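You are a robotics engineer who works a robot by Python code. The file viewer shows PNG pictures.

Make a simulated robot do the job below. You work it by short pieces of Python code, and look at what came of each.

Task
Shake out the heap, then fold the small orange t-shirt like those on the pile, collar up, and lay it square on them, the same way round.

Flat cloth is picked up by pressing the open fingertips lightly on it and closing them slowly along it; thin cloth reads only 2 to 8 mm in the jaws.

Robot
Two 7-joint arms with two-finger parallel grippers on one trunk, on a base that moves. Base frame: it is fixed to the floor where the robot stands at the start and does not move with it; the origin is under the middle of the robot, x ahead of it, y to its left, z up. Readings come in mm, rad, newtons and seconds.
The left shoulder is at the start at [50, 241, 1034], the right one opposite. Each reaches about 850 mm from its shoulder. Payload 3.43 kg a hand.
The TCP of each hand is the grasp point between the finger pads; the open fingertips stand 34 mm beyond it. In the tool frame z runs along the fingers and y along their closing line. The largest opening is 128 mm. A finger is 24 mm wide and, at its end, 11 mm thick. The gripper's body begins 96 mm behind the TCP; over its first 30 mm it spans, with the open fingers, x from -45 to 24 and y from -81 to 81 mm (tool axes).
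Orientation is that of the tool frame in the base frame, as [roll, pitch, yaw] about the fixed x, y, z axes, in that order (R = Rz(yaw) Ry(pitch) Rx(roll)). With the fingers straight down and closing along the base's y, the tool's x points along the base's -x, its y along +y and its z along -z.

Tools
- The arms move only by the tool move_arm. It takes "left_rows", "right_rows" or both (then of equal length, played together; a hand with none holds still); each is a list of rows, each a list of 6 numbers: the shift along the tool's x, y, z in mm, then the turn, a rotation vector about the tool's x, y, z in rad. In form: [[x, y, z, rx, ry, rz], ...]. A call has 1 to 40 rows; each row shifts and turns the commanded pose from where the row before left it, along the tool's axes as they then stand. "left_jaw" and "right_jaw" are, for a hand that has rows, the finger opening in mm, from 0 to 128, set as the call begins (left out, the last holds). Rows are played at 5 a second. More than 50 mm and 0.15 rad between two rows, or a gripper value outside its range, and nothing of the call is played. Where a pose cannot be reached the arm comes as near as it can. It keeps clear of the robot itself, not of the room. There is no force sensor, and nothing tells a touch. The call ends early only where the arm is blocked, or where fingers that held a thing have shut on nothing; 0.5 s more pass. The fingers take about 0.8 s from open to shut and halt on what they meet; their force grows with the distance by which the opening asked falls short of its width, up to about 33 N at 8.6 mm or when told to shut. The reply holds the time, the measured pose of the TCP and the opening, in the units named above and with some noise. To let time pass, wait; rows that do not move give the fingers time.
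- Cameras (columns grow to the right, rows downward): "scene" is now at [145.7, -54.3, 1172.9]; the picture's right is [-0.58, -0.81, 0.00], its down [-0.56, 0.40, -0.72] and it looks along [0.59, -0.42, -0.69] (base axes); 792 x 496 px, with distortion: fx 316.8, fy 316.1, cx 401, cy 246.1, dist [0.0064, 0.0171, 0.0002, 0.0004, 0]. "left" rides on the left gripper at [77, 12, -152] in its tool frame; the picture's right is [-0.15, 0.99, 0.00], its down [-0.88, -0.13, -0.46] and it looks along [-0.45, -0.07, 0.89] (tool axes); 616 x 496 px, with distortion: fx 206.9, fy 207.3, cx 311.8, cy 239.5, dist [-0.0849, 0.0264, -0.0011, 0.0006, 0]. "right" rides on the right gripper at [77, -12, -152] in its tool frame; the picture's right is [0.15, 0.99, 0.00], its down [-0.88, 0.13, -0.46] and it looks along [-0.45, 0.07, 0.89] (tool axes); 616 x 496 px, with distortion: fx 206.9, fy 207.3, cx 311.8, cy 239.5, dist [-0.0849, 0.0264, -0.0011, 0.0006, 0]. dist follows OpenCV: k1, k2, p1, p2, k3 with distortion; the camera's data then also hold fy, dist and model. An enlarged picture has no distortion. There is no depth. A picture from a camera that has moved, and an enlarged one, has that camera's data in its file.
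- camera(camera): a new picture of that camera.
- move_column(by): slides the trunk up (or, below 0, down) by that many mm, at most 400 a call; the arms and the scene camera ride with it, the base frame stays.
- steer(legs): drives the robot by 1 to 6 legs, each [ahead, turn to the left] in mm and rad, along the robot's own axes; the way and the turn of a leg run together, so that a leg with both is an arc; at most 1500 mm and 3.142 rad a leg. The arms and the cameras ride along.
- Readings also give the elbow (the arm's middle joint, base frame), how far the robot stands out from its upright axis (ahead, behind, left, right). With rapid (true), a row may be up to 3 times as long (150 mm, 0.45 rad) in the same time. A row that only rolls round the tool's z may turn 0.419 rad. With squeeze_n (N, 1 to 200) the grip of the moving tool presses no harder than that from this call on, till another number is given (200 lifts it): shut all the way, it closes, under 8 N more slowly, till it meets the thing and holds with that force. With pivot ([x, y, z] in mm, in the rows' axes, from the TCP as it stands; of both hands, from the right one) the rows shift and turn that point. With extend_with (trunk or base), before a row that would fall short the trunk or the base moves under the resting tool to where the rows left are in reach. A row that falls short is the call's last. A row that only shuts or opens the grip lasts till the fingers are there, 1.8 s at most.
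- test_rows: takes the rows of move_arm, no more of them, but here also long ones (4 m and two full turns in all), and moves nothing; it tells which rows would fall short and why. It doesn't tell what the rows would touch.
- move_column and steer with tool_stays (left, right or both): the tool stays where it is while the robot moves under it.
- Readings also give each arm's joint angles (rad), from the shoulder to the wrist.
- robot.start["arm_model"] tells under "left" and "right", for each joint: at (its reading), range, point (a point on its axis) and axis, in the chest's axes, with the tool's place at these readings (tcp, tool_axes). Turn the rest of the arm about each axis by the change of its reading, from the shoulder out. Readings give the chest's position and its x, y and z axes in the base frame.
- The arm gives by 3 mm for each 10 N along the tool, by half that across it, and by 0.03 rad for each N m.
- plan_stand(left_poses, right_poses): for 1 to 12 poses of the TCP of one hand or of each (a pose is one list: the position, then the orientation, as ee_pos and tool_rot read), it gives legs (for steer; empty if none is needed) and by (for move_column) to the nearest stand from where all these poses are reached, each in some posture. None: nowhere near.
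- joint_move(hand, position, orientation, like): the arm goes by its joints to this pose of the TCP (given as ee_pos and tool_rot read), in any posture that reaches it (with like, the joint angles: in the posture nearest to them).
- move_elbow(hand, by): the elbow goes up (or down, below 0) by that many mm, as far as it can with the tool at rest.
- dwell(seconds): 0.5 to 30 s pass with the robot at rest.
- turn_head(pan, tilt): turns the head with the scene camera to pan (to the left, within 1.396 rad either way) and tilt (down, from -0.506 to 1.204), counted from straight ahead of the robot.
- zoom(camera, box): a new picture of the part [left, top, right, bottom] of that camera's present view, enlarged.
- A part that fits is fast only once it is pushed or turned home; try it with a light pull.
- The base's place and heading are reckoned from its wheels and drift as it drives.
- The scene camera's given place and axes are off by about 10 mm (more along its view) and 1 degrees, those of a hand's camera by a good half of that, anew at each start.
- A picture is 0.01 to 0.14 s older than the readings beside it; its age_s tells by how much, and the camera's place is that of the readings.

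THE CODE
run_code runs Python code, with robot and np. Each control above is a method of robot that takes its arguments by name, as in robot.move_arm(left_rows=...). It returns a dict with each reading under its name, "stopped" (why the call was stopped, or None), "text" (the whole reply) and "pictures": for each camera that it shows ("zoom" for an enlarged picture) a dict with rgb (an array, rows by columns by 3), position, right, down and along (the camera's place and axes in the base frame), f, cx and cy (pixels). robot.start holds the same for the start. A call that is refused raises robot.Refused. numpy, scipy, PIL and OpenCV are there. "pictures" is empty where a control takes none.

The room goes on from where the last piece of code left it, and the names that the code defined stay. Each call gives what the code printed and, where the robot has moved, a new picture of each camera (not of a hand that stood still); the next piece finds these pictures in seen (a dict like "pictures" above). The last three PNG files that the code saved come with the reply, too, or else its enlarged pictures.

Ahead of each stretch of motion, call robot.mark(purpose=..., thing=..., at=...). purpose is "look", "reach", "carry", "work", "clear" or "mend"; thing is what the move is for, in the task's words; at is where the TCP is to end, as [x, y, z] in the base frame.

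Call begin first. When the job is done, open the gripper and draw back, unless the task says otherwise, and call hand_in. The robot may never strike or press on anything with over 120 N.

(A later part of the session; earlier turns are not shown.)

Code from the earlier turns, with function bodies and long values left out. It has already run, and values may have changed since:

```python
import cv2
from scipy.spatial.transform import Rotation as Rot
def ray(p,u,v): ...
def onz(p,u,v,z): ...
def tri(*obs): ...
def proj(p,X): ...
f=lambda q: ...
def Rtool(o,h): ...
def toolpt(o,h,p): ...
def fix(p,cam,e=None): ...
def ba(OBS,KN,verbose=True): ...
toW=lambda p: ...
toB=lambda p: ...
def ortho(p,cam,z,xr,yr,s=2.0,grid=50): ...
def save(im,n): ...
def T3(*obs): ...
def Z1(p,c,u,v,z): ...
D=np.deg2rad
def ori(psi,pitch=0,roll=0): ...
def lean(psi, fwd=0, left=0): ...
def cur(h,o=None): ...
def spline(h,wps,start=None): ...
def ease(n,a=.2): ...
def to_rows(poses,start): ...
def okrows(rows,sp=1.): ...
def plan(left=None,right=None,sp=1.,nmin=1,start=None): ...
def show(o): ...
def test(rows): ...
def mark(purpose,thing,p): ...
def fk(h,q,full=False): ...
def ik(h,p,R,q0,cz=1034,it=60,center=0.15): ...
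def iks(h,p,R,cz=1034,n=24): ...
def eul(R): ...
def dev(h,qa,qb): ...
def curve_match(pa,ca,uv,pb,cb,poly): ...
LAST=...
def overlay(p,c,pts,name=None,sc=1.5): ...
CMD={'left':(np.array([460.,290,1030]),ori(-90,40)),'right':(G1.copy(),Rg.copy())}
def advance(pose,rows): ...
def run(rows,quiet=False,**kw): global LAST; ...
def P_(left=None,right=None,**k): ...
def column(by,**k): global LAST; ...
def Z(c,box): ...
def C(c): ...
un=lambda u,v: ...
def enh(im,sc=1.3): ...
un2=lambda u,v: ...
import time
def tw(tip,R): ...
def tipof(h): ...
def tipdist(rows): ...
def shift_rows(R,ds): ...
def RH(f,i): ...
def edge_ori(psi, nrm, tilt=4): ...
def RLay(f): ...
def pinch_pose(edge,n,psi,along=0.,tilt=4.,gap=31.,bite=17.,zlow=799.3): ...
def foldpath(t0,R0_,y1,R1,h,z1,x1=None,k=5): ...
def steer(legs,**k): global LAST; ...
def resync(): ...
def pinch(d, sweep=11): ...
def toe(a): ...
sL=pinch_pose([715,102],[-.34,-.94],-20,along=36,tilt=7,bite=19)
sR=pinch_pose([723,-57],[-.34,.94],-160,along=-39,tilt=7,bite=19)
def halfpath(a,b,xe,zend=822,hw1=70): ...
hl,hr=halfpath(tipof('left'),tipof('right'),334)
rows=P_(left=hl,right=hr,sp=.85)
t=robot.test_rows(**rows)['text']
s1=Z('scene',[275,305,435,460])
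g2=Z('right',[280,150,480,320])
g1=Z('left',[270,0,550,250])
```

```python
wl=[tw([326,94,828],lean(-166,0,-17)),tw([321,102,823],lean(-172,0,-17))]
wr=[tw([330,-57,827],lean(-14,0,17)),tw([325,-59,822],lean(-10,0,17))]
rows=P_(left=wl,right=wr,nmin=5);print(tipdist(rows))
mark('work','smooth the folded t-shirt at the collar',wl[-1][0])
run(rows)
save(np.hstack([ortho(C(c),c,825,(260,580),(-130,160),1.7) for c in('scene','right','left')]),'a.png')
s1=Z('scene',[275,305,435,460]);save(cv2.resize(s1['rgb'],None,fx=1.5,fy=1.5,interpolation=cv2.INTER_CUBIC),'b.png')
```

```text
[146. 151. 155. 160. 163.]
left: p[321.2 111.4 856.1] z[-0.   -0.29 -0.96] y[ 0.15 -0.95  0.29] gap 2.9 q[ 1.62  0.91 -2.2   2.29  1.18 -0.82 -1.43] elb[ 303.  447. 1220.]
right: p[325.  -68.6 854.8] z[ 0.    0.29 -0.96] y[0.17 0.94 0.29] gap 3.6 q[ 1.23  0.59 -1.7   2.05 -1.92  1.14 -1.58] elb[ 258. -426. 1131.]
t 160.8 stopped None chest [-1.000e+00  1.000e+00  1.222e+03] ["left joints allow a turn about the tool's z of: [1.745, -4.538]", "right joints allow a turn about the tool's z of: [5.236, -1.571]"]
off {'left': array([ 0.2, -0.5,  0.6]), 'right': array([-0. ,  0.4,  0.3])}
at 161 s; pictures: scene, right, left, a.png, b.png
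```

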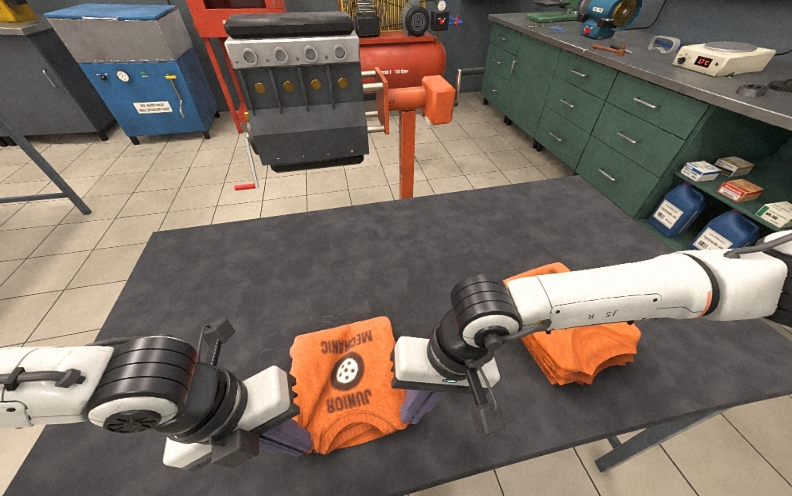

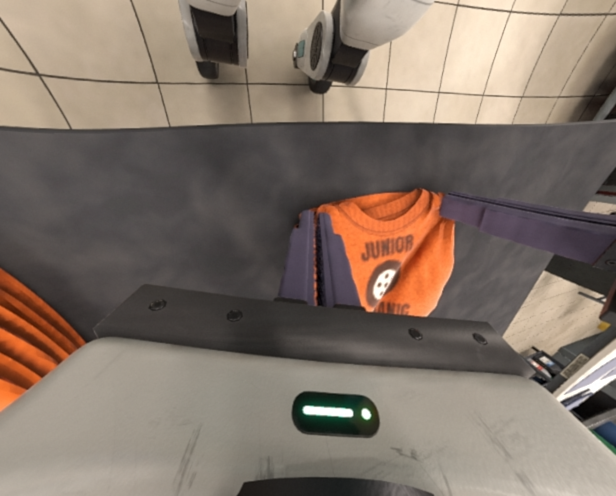

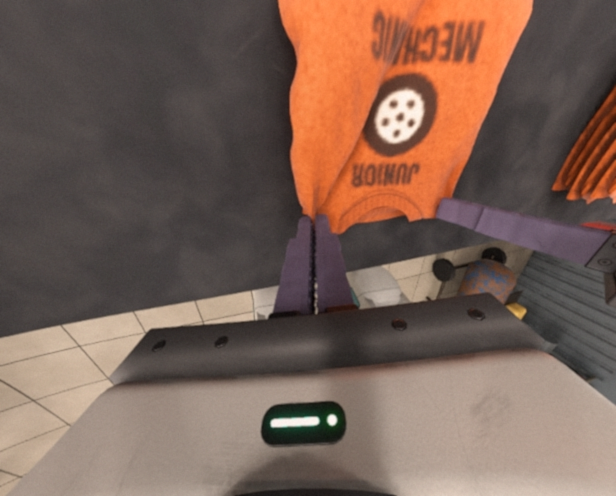

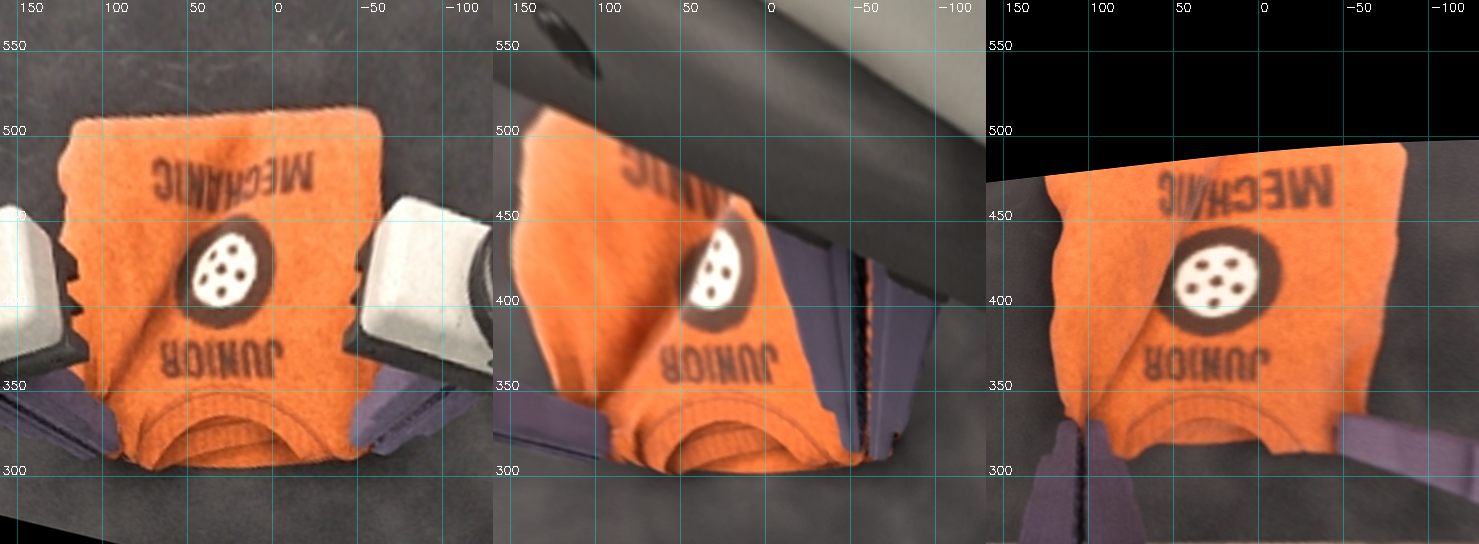

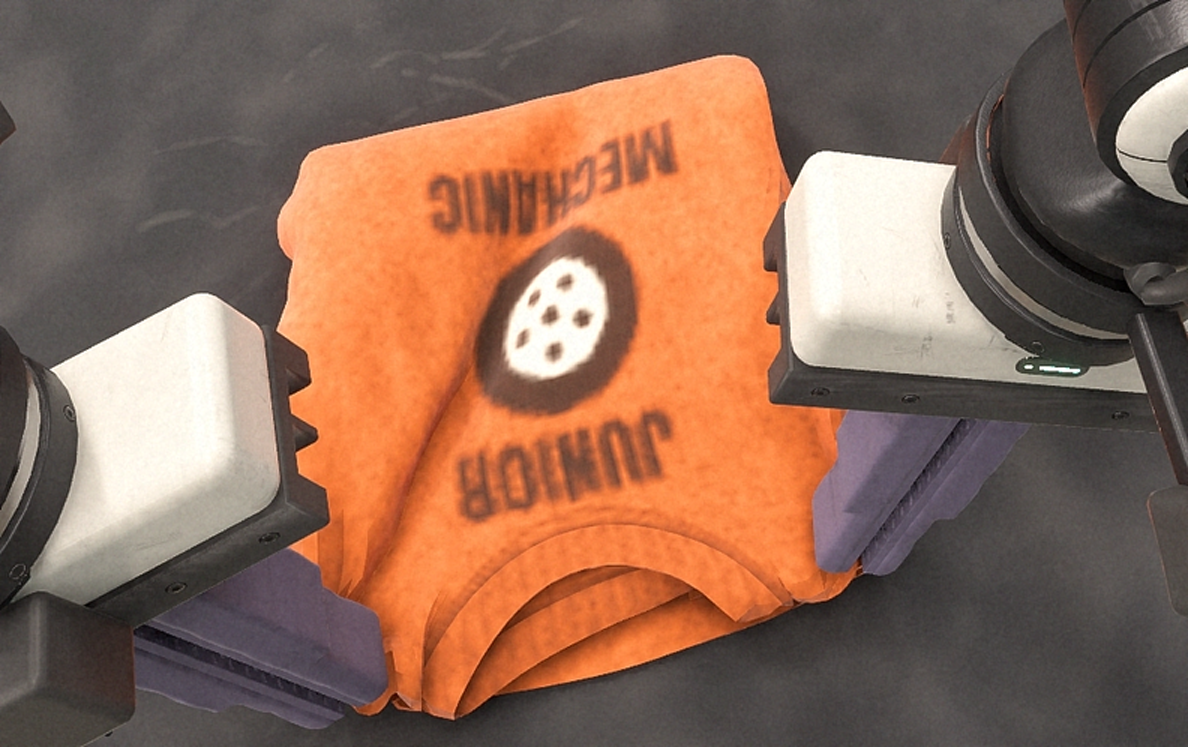

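```python
RL,RR=CMD['left'][1],CMD['right'][1]
mark('work','smooth the folded t-shirt at the collar',CMD['left'][0]+[0,-4,0])
run({'left_rows':shift_rows(RL,[[0,-2,-1],[0,-2,-1]]),'right_rows':shift_rows(RR,[[0,-2.5,-1],[0,-2.5,-1]])},quiet=True)
mark('clear','collar corners of the t-shirt',CMD['left'][0]+[0,22,45])
seq=[(0,0),(4,2),(6,2),(6,5),(6,12)]
run({'left_rows':shift_rows(RL,[[0,a,b] for a,b in seq]),'right_rows':shift_rows(RR,[[0,-a,b] for a,b in seq])},left_jaw=42,right_jaw=42,quiet=True)
wl=[tw([350,130,880],lean(-160,0,-16)),tw([450,112,893],lean(-120,-5,-14)),tw([508,92,885],lean(-90,-9,-13))]
wr=[tw([355,-90,880],lean(-20,0,16)),tw([455,-68,893],lean(-60,-5,16)),tw([510,-43,885],lean(-90,-9,17))]
rows=P_(left=wl,right=wr);print(robot.test_rows(**rows)['text'])
wr2=[tw([355,-90,880],lean(-60,0,16)),tw([455,-68,893],lean(-170,-5,16)),tw([510,-43,885],lean(-270,-9,13))]
rows2=P_(left=wl,right=wr2);print(len(rows2['left_rows']),robot.test_rows(**rows2)['text'])
save(np.hstack([ortho(C(c),c,825,(260,580),(-130,160),1.7) for c in('scene','right','left')]),'a.png')
s1=Z('scene',[275,305,435,460]);save(cv2.resize(s1['rgb'],None,fx=1.5,fy=1.5,interpolation=cv2.INTER_CUBIC),'b.png')
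```

```text
every row is in reach
38 every row is in reach
at 164 s; pictures: scene, right, left, a.png, b.png
```

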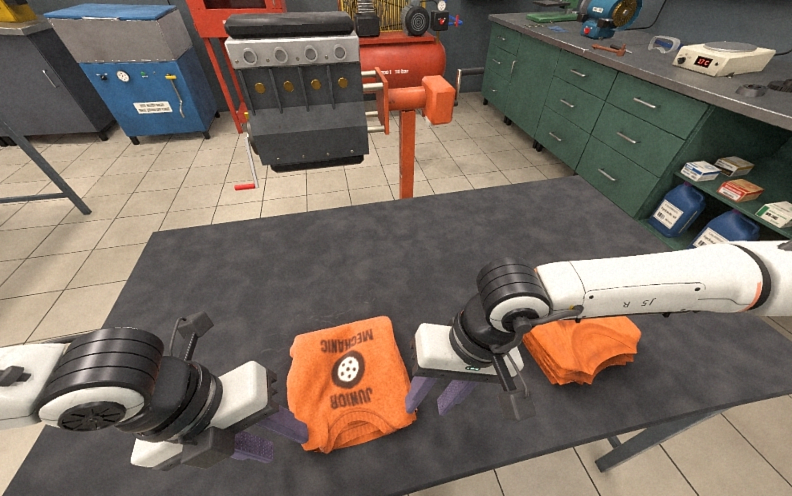

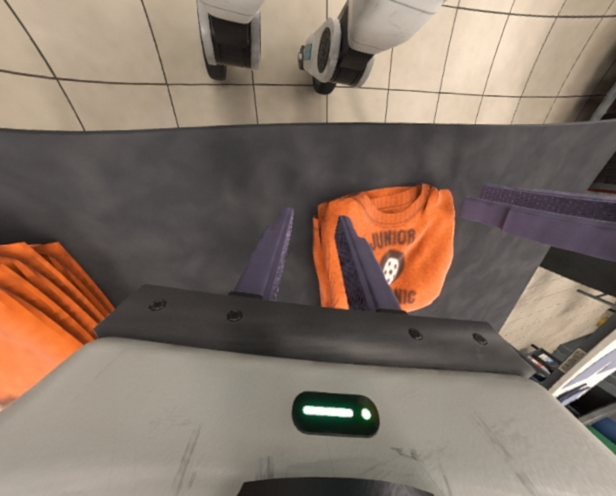

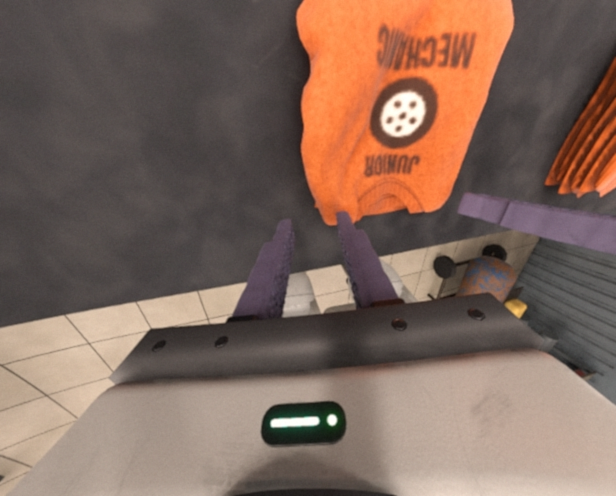

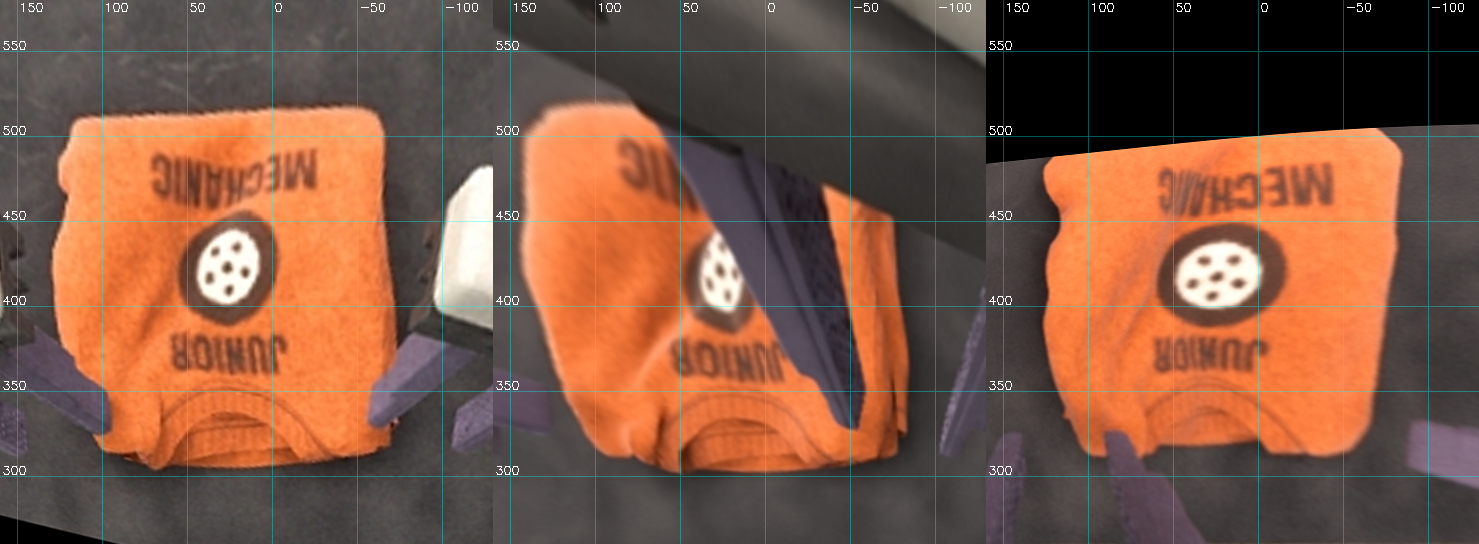

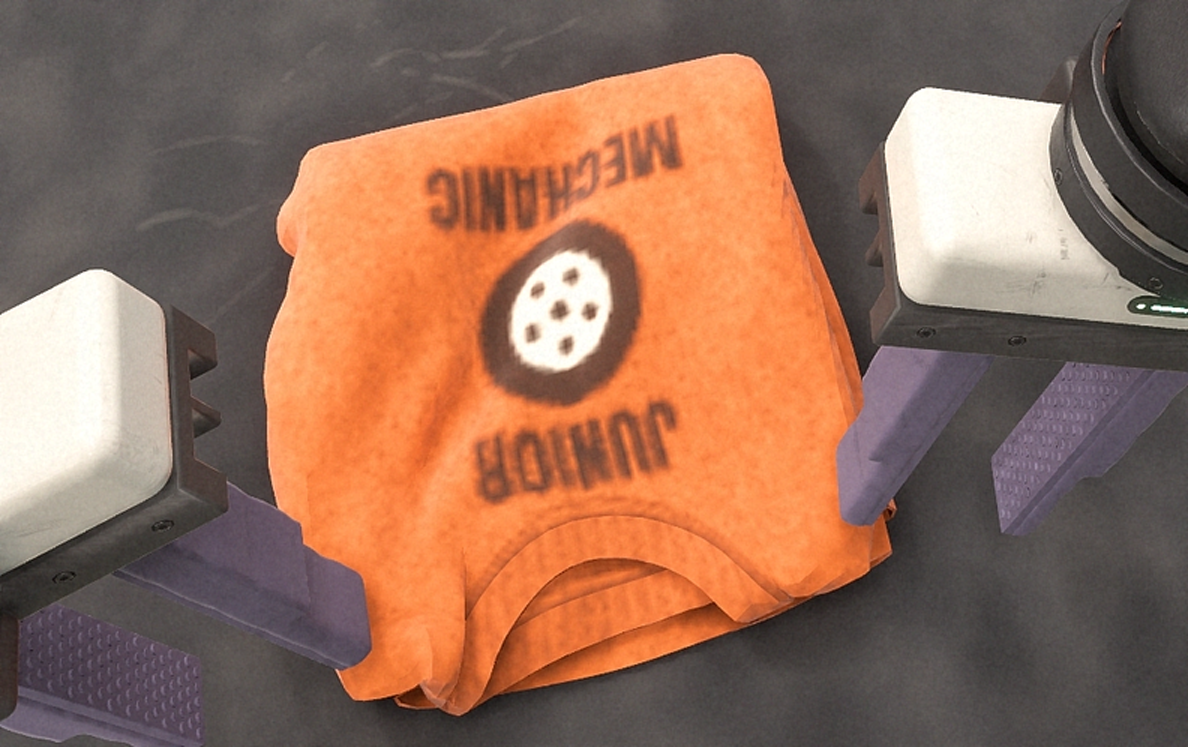

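```python
mark('reach','fold of the folded t-shirt',wl[-1][0])
run(rows)
g1=Z('left',[215,110,435,310]);g2=Z('right',[195,60,455,300]);s1=Z('scene',[265,290,435,460])
```

```text
left: p[513.3  99.4 918.3] z[-0.16 -0.23 -0.96] y[ 0.99 -0.02 -0.16] gap 41.9 q[ 1.66  0.59 -1.96  1.42  1.99 -1.18 -0.77] elb[ 357.  363. 1238.]
right: p[514.6 -51.9 917.4] z[-0.15  0.29 -0.94] y[ 0.99  0.02 -0.15] gap 41.8 q[ 1.38  0.18 -1.5   1.05 -1.43  1.42 -0.84] elb[ 320. -313. 1163.]
t 166.7 stopped None chest [-1.000e+00  1.000e+00  1.221e+03] ["left joints allow a turn about the tool's z of: [2.269, -4.014]", "right joints allow a turn about the tool's z of: [3.84, -2.094]"]
off {'left': array([ 0. , -0.3,  0.6]), 'right': array([-0.6,  1. ,  0.3])}
at 167 s; pictures: scene, right, left, 271_zoom.png, 272_zoom.png, 273_zoom.png
```

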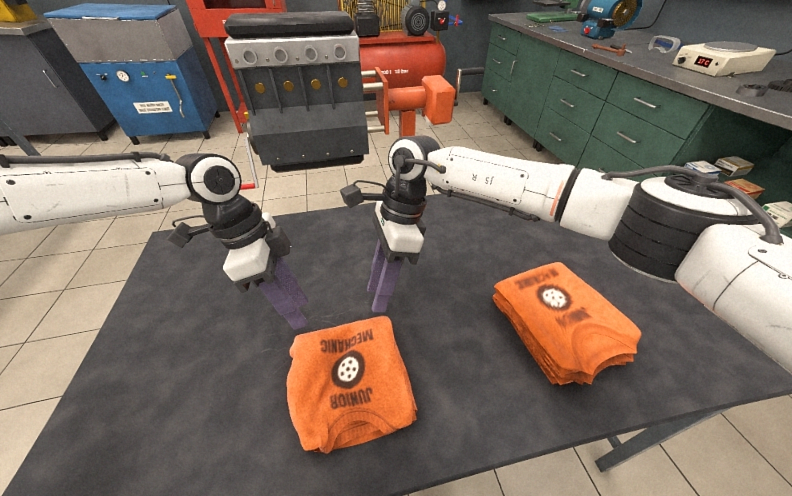

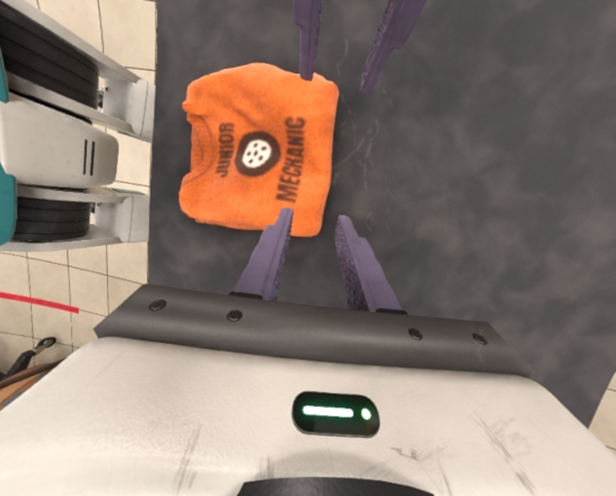

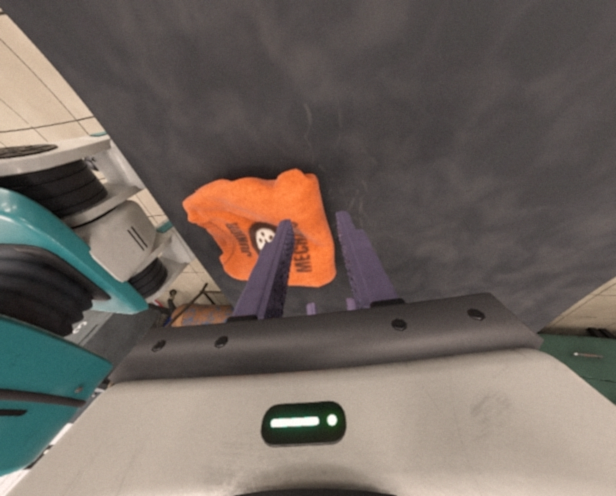

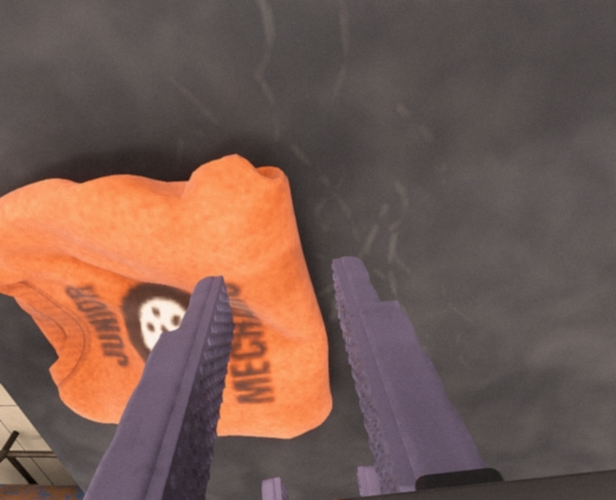

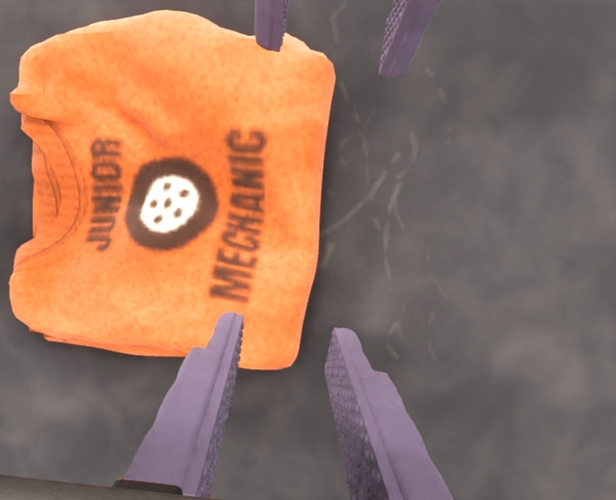

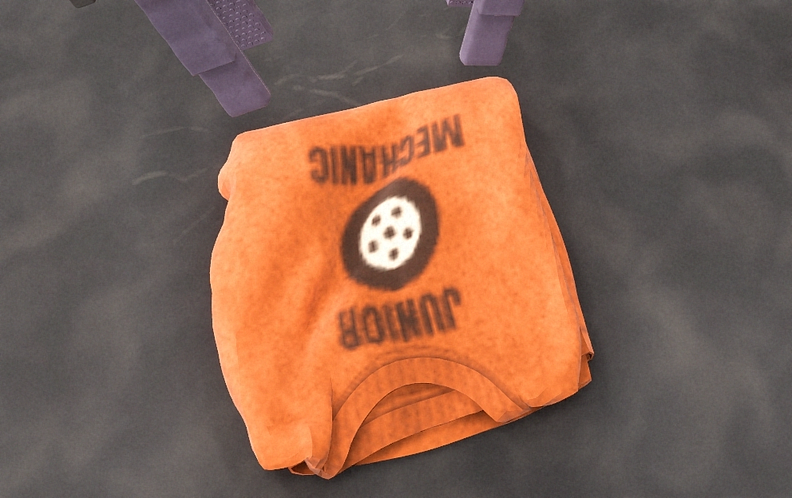

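```python
print('logo',T3((s1,'scene',390,233),(g2,'right',167,204)))
print('C',T3((s1,'scene',310,150),(g2,'right',262,133)),'M',T3((s1,'scene',461,116),(g2,'right',247,301),(g1,'left',272,402)))
print('Rcorner',T3((s1,'scene',505,80),(g2,'right',293,365),(g1,'left',322,425)),'Lcorner',T3((s1,'scene',238,134),(g2,'right',331,62),(g1,'left',283,172)))
print('bump',T3((s1,'scene',219,180),(g1,'left',236,155)))
print('collarR',T3((s1,'scene',497,424),(g2,'right',14,255)),'collarL',T3((s1,'scene',328,478),(g2,'right',20,128)))
nose=[(335,75),(326,150),(319,220),(316,270),(305,320),(297,360)]
for uv in[(289,185),(298,235),(312,285),(327,335),(332,400)]: print(curve_match(g1,'left',uv,g2,'right',nose))
pS=Z('scene',[485,255,650,392])
save(np.hstack([ortho(s1,'scene',832,(280,560),(-100,150),2),ortho(g2,'right',832,(280,560),(-100,150),2),ortho(pS,'scene',854,(280,560),(-520,-270),2)]),'a.png')
```

```text
logo (array([419.4,  24.2, 829.1]), [1.4, 1.4])
C (array([474.5,  64.9, 844.5]), [1.7, 1.7]) M (array([478.1, -26.4, 842.3]), [1.0, 0.5, 1.4])
Rcorner (array([507.1, -60.4, 832.2]), [1.1, 3.7, 3.0]) Lcorner (array([505.1, 113.5, 825.4]), [3.2, 3.1, 2.4])
bump (array([482.5, 125.4, 820.6]), [1.0, 1.0])
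collarR (array([311.1, -19.4, 815.4]), [2.3, 2.3]) collarL (array([306.8,  65.5, 809.7]), [5.5, 5.5])
(array([505.9, 107.1, 820.6]), [0.4, 0.4])
(array([507.9,  86. , 831.4]), [0.1, 0.1])
(array([509.8,  48.9, 822.7]), [0.0, 0.0])
(array([513.5,   6.7, 817. ]), [0.0, 0.0])
(array([513.5, -33.9, 833.8]), [0.0, 0.0])
at 167 s; pictures: a.png
```

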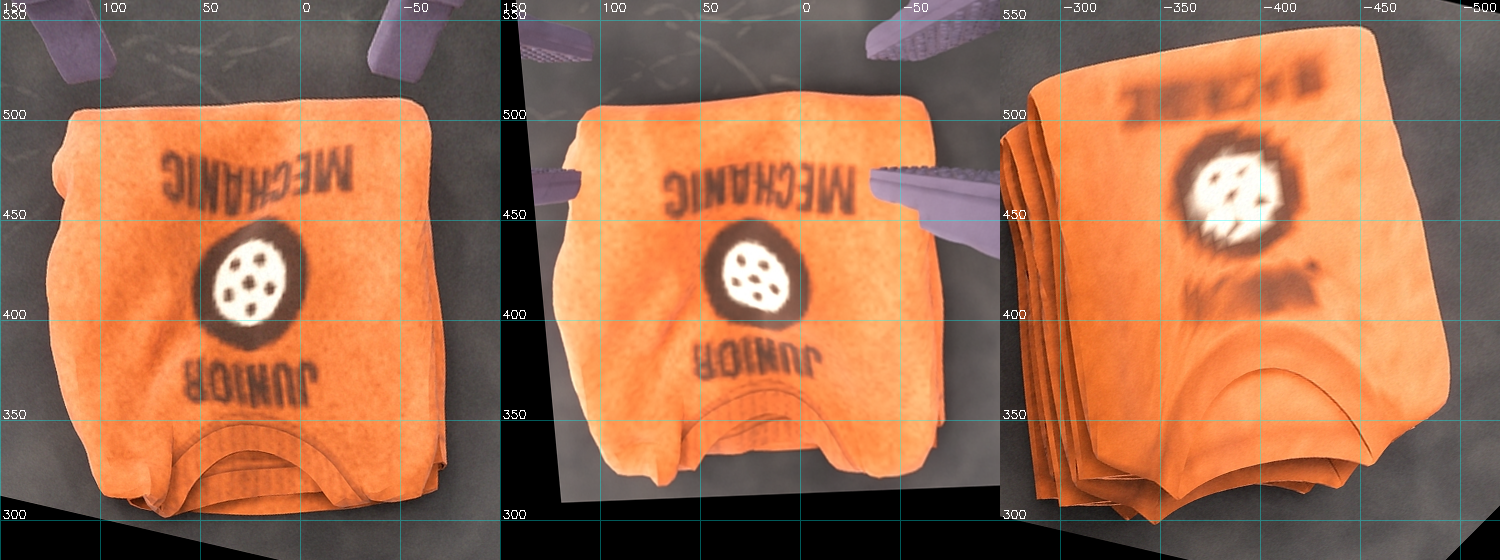

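```python
RfL=lean(-89,-9,-13);RfR=lean(-89,-9,17)
fL=np.array([506.,90,814]);fR=np.array([512.,-39,814])
rows=P_(left=[tw(fL+[1,0,30],RfL),tw(fL,RfL)],right=[tw(fR+[1,0,30],RfR),tw(fR,RfR)],sp=.4)
t=robot.test_rows(**rows)['text'];print(t)
if 'every row' in t:
    mark('reach','fold of the folded t-shirt',tw(fL,RfL)[0])
    run(rows)
    g1=Z('left',[235,130,395,290]);g2=Z('right',[235,130,395,290])
```

```text
every row is in reach
left: p[511.9  97.3 847.4] z[-0.16 -0.23 -0.96] y[ 0.99 -0.   -0.16] gap 41.9 q[ 1.54  0.54 -2.01  1.34  1.96 -1.05 -0.81] elb[ 364.  350. 1204.]
right: p[516.8 -48.  846.4] z[-0.16  0.29 -0.94] y[ 0.99  0.04 -0.15] gap 41.8 q[ 1.28  0.11 -1.56  0.9  -1.45  1.32 -0.96] elb[ 317. -290. 1132.]
t 167.9 stopped None chest [-1.000e+00  1.000e+00  1.222e+03] ["left joints allow a turn about the tool's z of: [2.269, -4.014]", "right joints allow a turn about the tool's z of: [4.014, -1.92]"]
off {'left': array([ 0.6, -0.3,  0.7]), 'right': array([-0.5,  0.9,  0.3])}
at 168 s; pictures: scene, right, left, 278_zoom.png, 279_zoom.png
```

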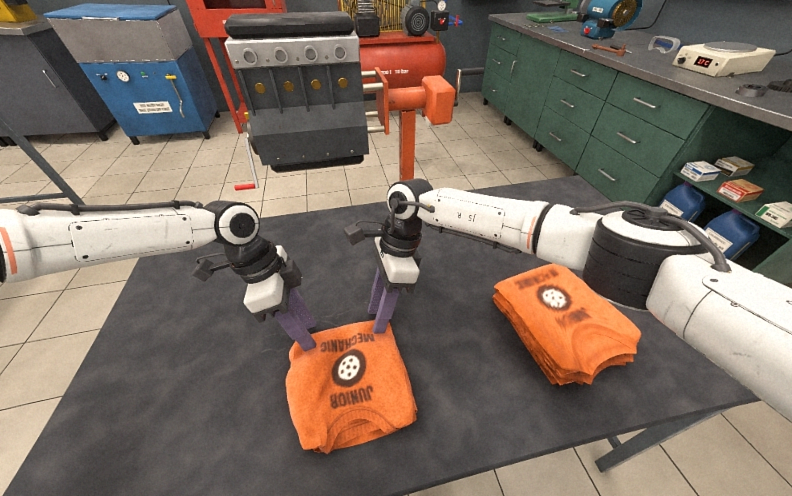

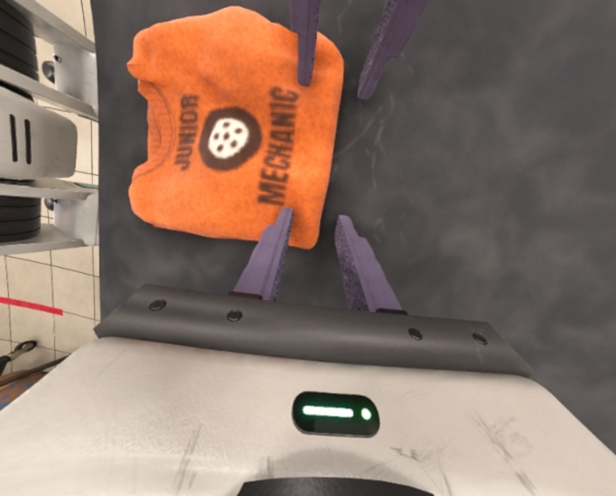

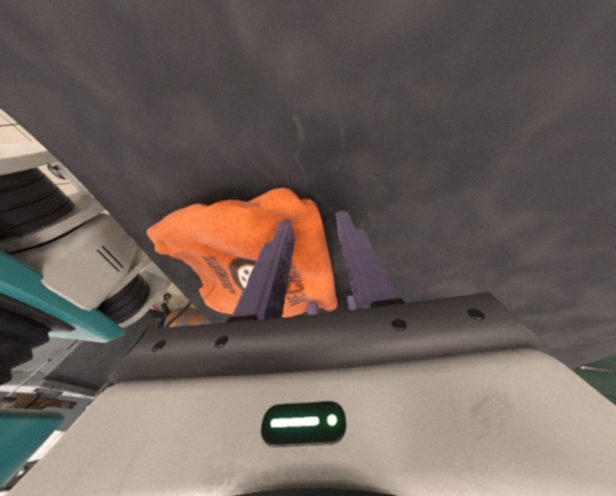

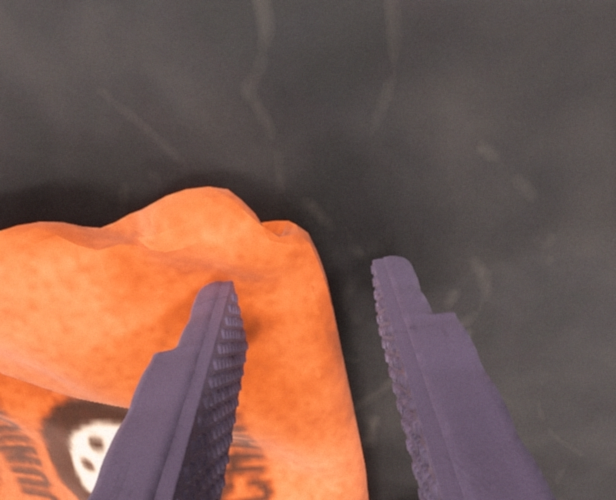

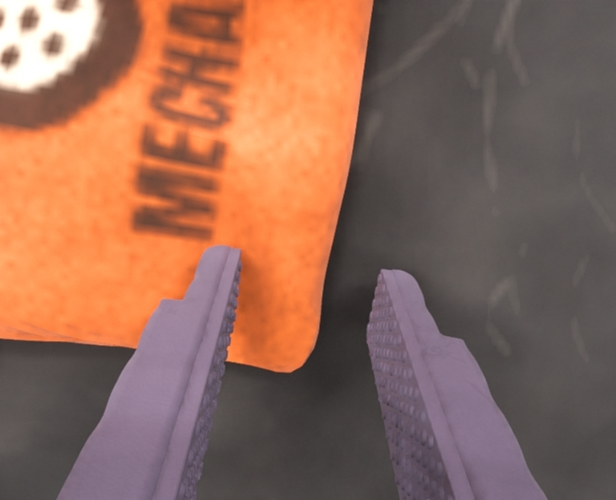

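```python
run({'left_rows':shift_rows(RfL,[[0,0,-3]]),'right_rows':shift_rows(RfR,[[0,0,-3.5]])})
ds=[[-1.8,0,.15]]*8+[[0,0,0]]*2
run({'left_rows':shift_rows(RfL,ds),'right_rows':shift_rows(RfR,ds)},left_jaw=0,right_jaw=0,squeeze_n=7.5)
g1=Z('left',[235,130,395,290]);g2=Z('right',[235,130,395,290]);s1=Z('scene',[265,290,435,460])
```

```text
left: p[511.5  97.6 844.6] z[-0.15 -0.23 -0.96] y[ 0.99 -0.   -0.16] gap 41.9 q[ 1.53  0.54 -2.01  1.34  1.96 -1.05 -0.81] elb[ 363.  349. 1203.]
right: p[517.5 -48.5 843.4] z[-0.16  0.29 -0.94] y[ 0.99  0.04 -0.15] gap 41.8 q[ 1.27  0.11 -1.56  0.88 -1.45  1.32 -0.97] elb[ 317. -289. 1130.]
t 168.5 stopped None chest [-1.000e+00  1.000e+00  1.222e+03] ["left joints allow a turn about the tool's z of: [2.269, -4.014]", "right joints allow a turn about the tool's z of: [4.014, -1.92]"]
off {'left': array([0.2, 0. , 0.9]), 'right': array([0.3, 0.4, 0.8])}
left: p[497.4  97.6 846.6] z[-0.15 -0.23 -0.96] y[ 0.99 -0.   -0.16] gap 5.2 q[ 1.55  0.57 -2.02  1.42  1.93 -1.03 -0.76] elb[ 360.  358. 1206.]
right: p[503.3 -48.9 845.7] z[-0.15  0.29 -0.94] y[ 0.99  0.04 -0.15] gap 8.8 q[ 1.27  0.16 -1.57  1.01 -1.47  1.3  -0.9 ] elb[ 314. -305. 1130.]
t 171.4 stopped None chest [-1.000e+00  1.000e+00  1.222e+03] ["left joints allow a turn about the tool's z of: [2.269, -4.014]", "right joints allow a turn about the tool's z of: [3.84, -2.094]"]
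off {'left': array([ 0.6, -0. ,  1.7]), 'right': array([0.5, 0. , 1.9])}
at 171 s; pictures: scene, right, left, 283_zoom.png, 284_zoom.png, 285_zoom.png
```

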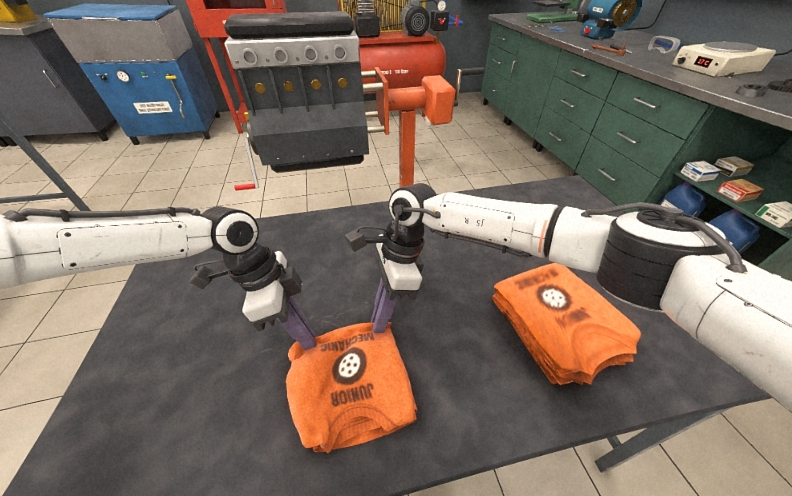

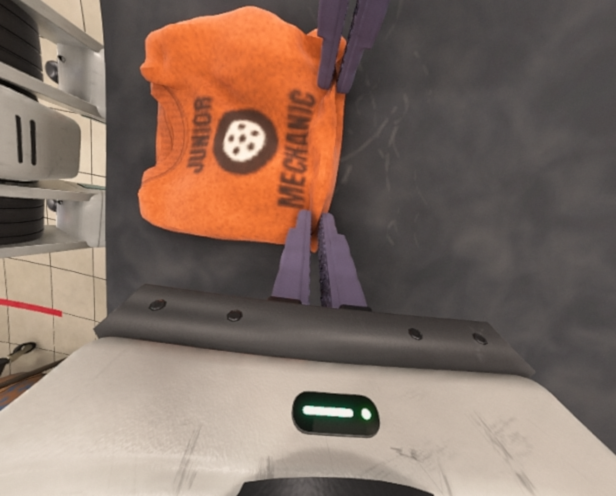

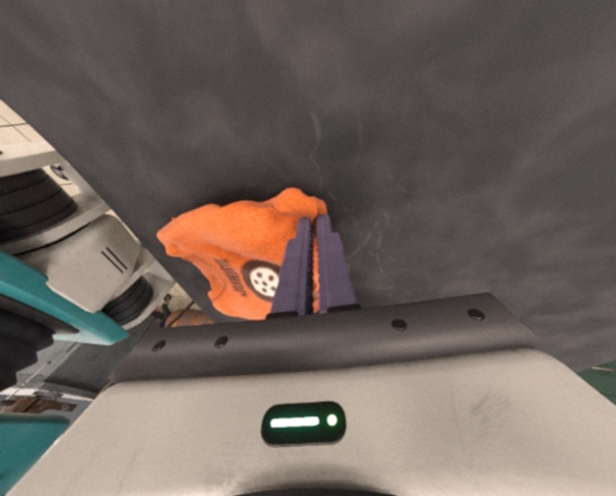

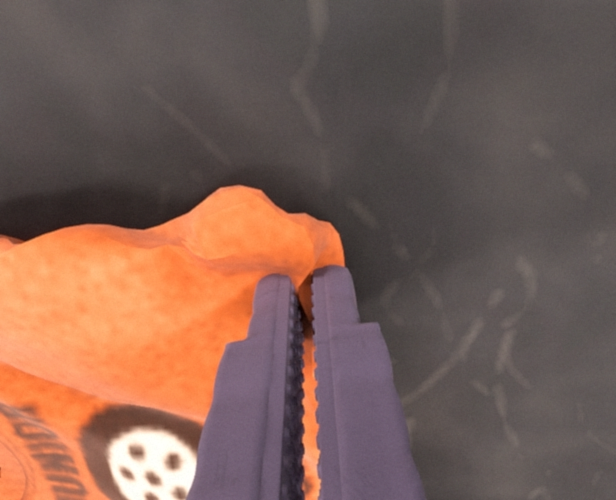

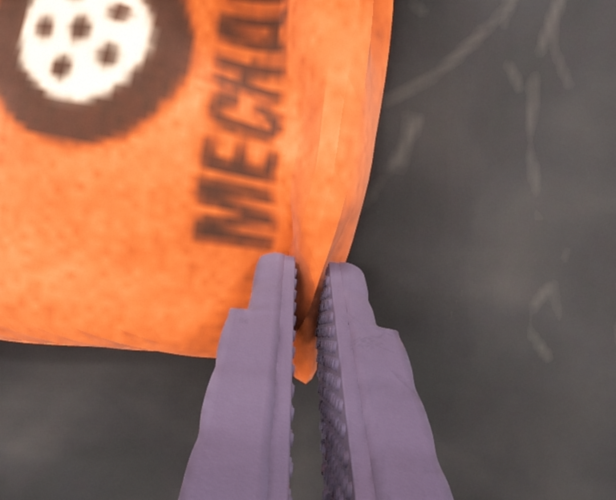

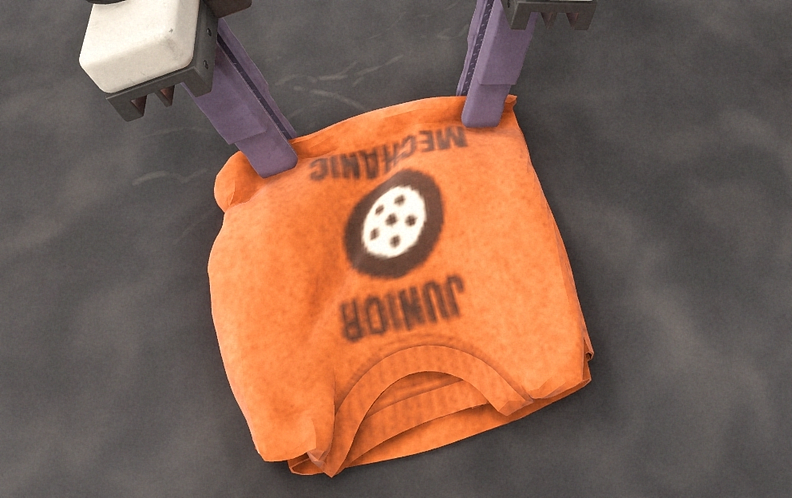

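```python
A=D(10);ea=np.array([np.cos(A),np.sin(A),0]);eb=np.array([-np.sin(A),np.cos(A),0]);PC=np.array([428,-388.5,0])
a0,b0=tipof('left'),tipof('right');HW=np.linalg.norm(a0-b0)/2;print(a0,b0,HW)
def pair(c,head,f,il,ir):
    Rz=Rot.from_rotvec([0,0,D(head)]).as_matrix();v=Rz@np.array([0,HW,0]);c=np.array(c,float)
    return tw(c+v,Rz@lean(-91.7,f,-il)),tw(c-v,Rz@lean(-91.7,f,ir))
def onpile(s,z,f,il=19,ir=11,lat=0): return pair(PC+s*ea+lat*eb+[0,0,z],11,f,il,ir)
lay=[onpile(-100,1075,0),onpile(-88,1040,0),onpile(-45,1008,2),onpile(10,962,5),onpile(62,908,8),onpile(87,873,10)]
for th in(-19,-22,-25):
    base=toW(list(LAST['robot x, y, heading'][:2])+[0]);Rz=Rot.from_rotvec([0,0,-D(th+6)]).as_matrix()
    un_=lambda w:(Rz@(w[0]-base)+base,Rz@w[1])
    lift=[pair([478,24,880],2.7,-7,13,17),pair([440,10,990],8,-3,16,14)]
    ws=lift+[(un_(l),un_(r_)) for l,r_ in lay]
    rows=P_(left=[w[0] for w in ws],right=[w[1] for w in ws]);print(th,len(rows['left_rows']),un_(lay[0][0])[0].round(),robot.test_rows(**rows)['text'][:330])
```

```text
[491.6  90.  812.2] [497.6 -39.  811.7] 64.57021372118882
-19 29 [ 382. -252. 1107.] every row is in reach
-22 29 [ 395. -231. 1107.] every row is in reach
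-25 28 [ 407. -210. 1107.] every row is in reach
at 171 s; pictures: scene
```

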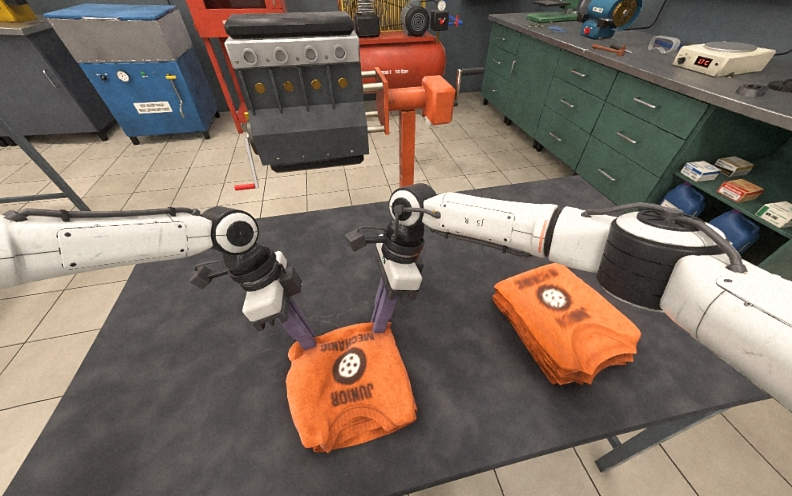

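```python
ws=[pair([480,25.5,875],2.7,-7,13,17),pair([432,24,965],3,-3,14,16),pair([400,5,1045],6,0,16,14),pair([400,-70,1088],14,0,17,13)]
rows=P_(left=[w[0] for w in ws],right=[w[1] for w in ws],sp=.6);t=robot.test_rows(**rows)['text'];print(t,tipdist(rows))
if 'every row' in t:
    mark('carry','folded t-shirt to the pile',ws[-1][1][0])
    run(rows,squeeze_n=200)
    time.sleep(1)
    g1=Z('left',[215,90,415,290]);g2=Z('right',[195,40,455,290]);s1=Z('scene',[270,180,500,400])
```

```text
every row is in reach [131. 131. 131. 131. 131. 131. 131. 131. 131. 131. 131. 130. 130. 131.
 131. 131.]
left: p[ 382.6    1.7 1121.7] z[ 0.07 -0.28 -0.96] y[0.98 0.21 0.01] gap 3.1 q[ 2.17  0.58 -1.81  2.02  2.03 -1.17  0.11] elb[ 315.  364. 1372.]
right: p[ 416.9 -139.7 1121.6] z[-0.06  0.22 -0.97] y[ 0.98  0.21 -0.01] gap 5.4 q[ 1.71  0.6  -1.34  1.71 -1.25  1.7  -0.7 ] elb[ 269. -429. 1263.]
t 175.1 stopped None chest [-1.000e+00  1.000e+00  1.222e+03] ["left joints allow a turn about the tool's z of: [3.142, -3.491]", "right joints allow a turn about the tool's z of: [3.84, -2.269]"]
off {'left': array([ 0.6, -0.6,  1.2]), 'right': array([-0.6,  0.4,  0.5])}
at 177 s; pictures: scene, right, left, 293_zoom.png, 294_zoom.png, 295_zoom.png
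```

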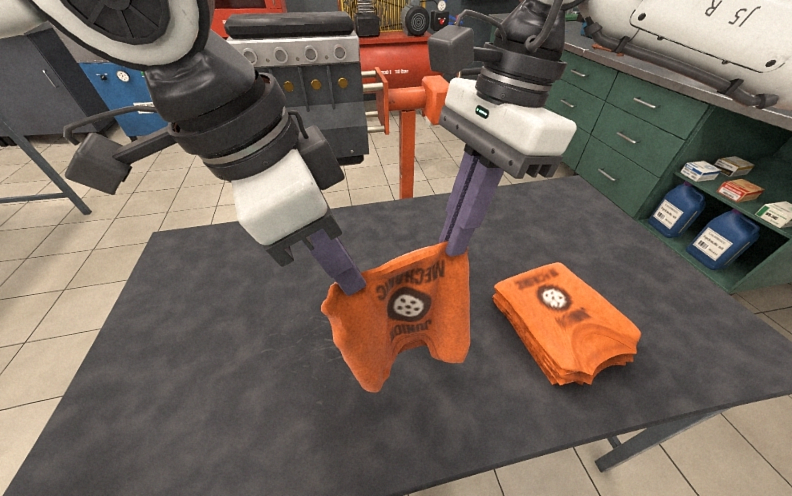

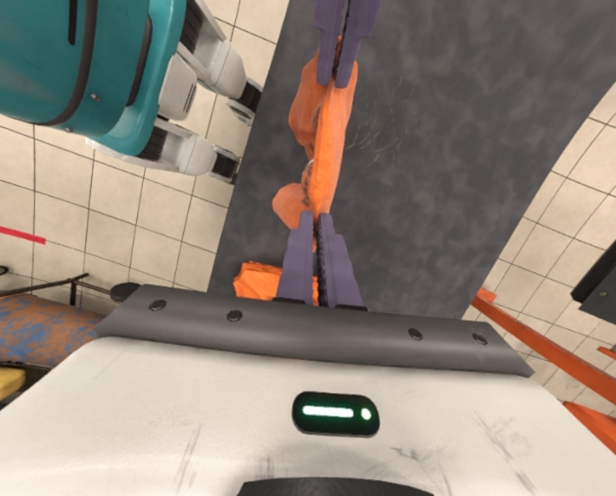

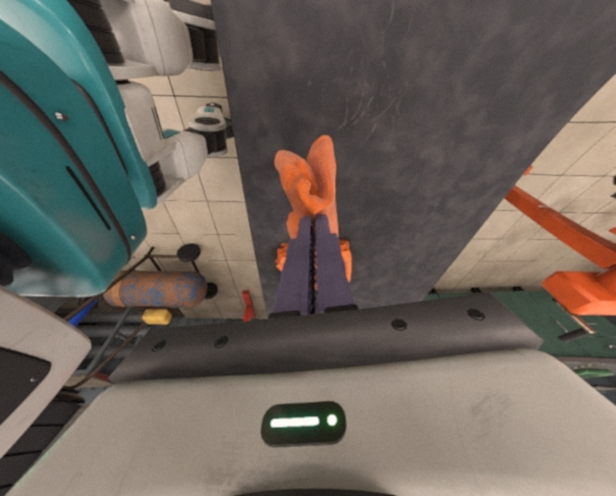

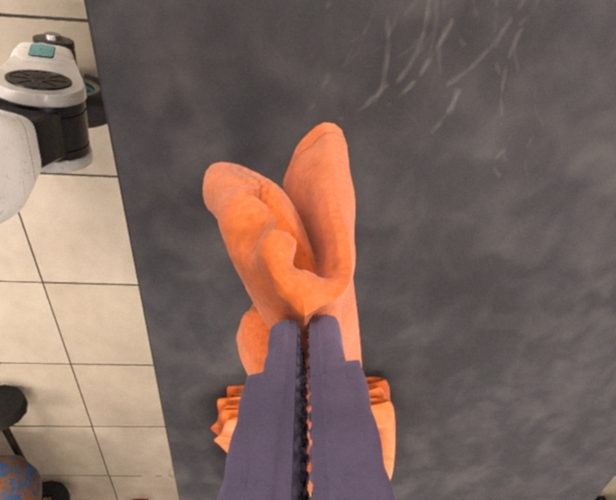

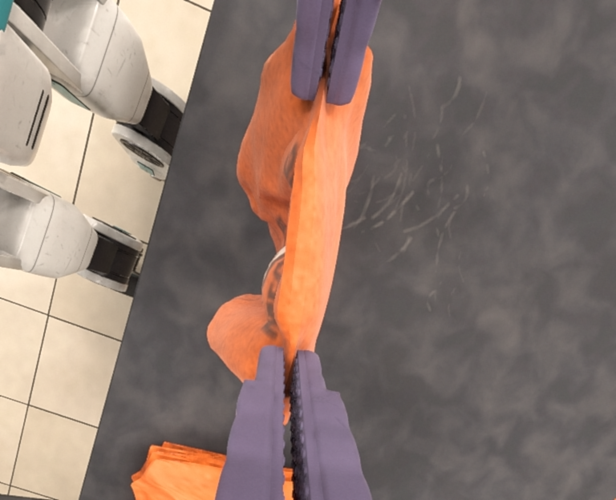

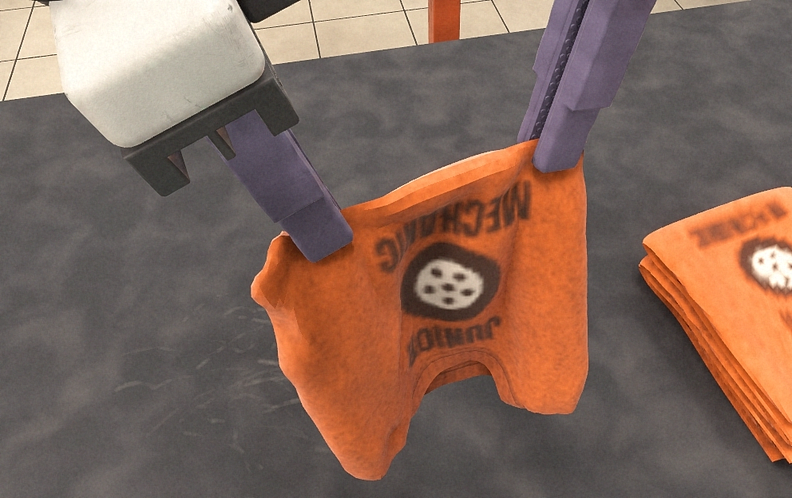

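```python
print('L shoulder',T3((s1,'scene',372,478),(g1,'left',213,167)))
print('R shoulder',T3((s1,'scene',560,413),(g2,'right',208,335)))
print('logo',T3((s1,'scene',448,284),(g2,'right',270,262)))
print('hem L',[Z1(g1,'left',330,124,z) for z in(880,900,930)])
```

```text
L shoulder (array([334.7,  -9.4, 916.2]), [3.7, 3.7])
R shoulder (array([ 352.3, -147.1,  909.4]), [7.3, 7.3])
logo (array([ 388.5,  -76.8, 1023.3]), [5.6, 5.6])
hem L [array([409.4,  12.5, 880. ]), array([407.1,  18.4, 900. ]), array([403.5,  27.3, 930. ])]
at 177 s; pictures: none, as the robot has not moved
```

```python
turn=D(-15);base=toW(list(LAST['robot x, y, heading'][:2])+[0]);Rz=Rot.from_rotvec([0,0,-turn]).as_matrix()
un_=lambda w:(Rz@(w[0]-base)+base,Rz@w[1])
l,r_=onpile(-116,1086,0)
rows=P_(left=[un_(l)],right=[un_(r_)],sp=.7);t=robot.test_rows(**rows)['text'];print(t,tipdist(rows))
if 'every row' in t:
    mark('carry','folded t-shirt to the pile',r_[0])
    run(rows,quiet=True)
    steer([[0,float(turn)]]);resync()
    time.sleep(1)
    g1=Z('left',[195,110,435,310]);g2=Z('right',[195,80,495,310]);s1=Z('scene',[400,200,660,420])
```

```text
every row is in reach [131. 131. 131. 130. 130. 131. 131. 131. 131.]
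left: p[ 300.1 -335.4 1118.9] z[ 0.06 -0.32 -0.95] y[0.99 0.16 0.01] gap 2.9 q[ 2.13 -0.22 -1.78  1.32  2.05 -1.12  0.44] elb[ 338.   33. 1378.]
right: p[ 326.9 -477.8 1119.7] z[-0.04  0.19 -0.98] y[ 0.99  0.16 -0.01] gap 5.2 q[ 1.74  0.96 -1.41  1.43 -1.31  1.89 -1.55] elb[  50. -537. 1258.]
t 180.5 stopped None chest [  -0.    2. 1222.] []
base [-3.2  0.5  0. ] -21.37 off {'left': array([3.7, 3.8, 0.8]), 'right': array([3.5, 5.6, 0.3])}
at 183 s; pictures: scene, right, left, 300_zoom.png, 301_zoom.png, 302_zoom.png
```

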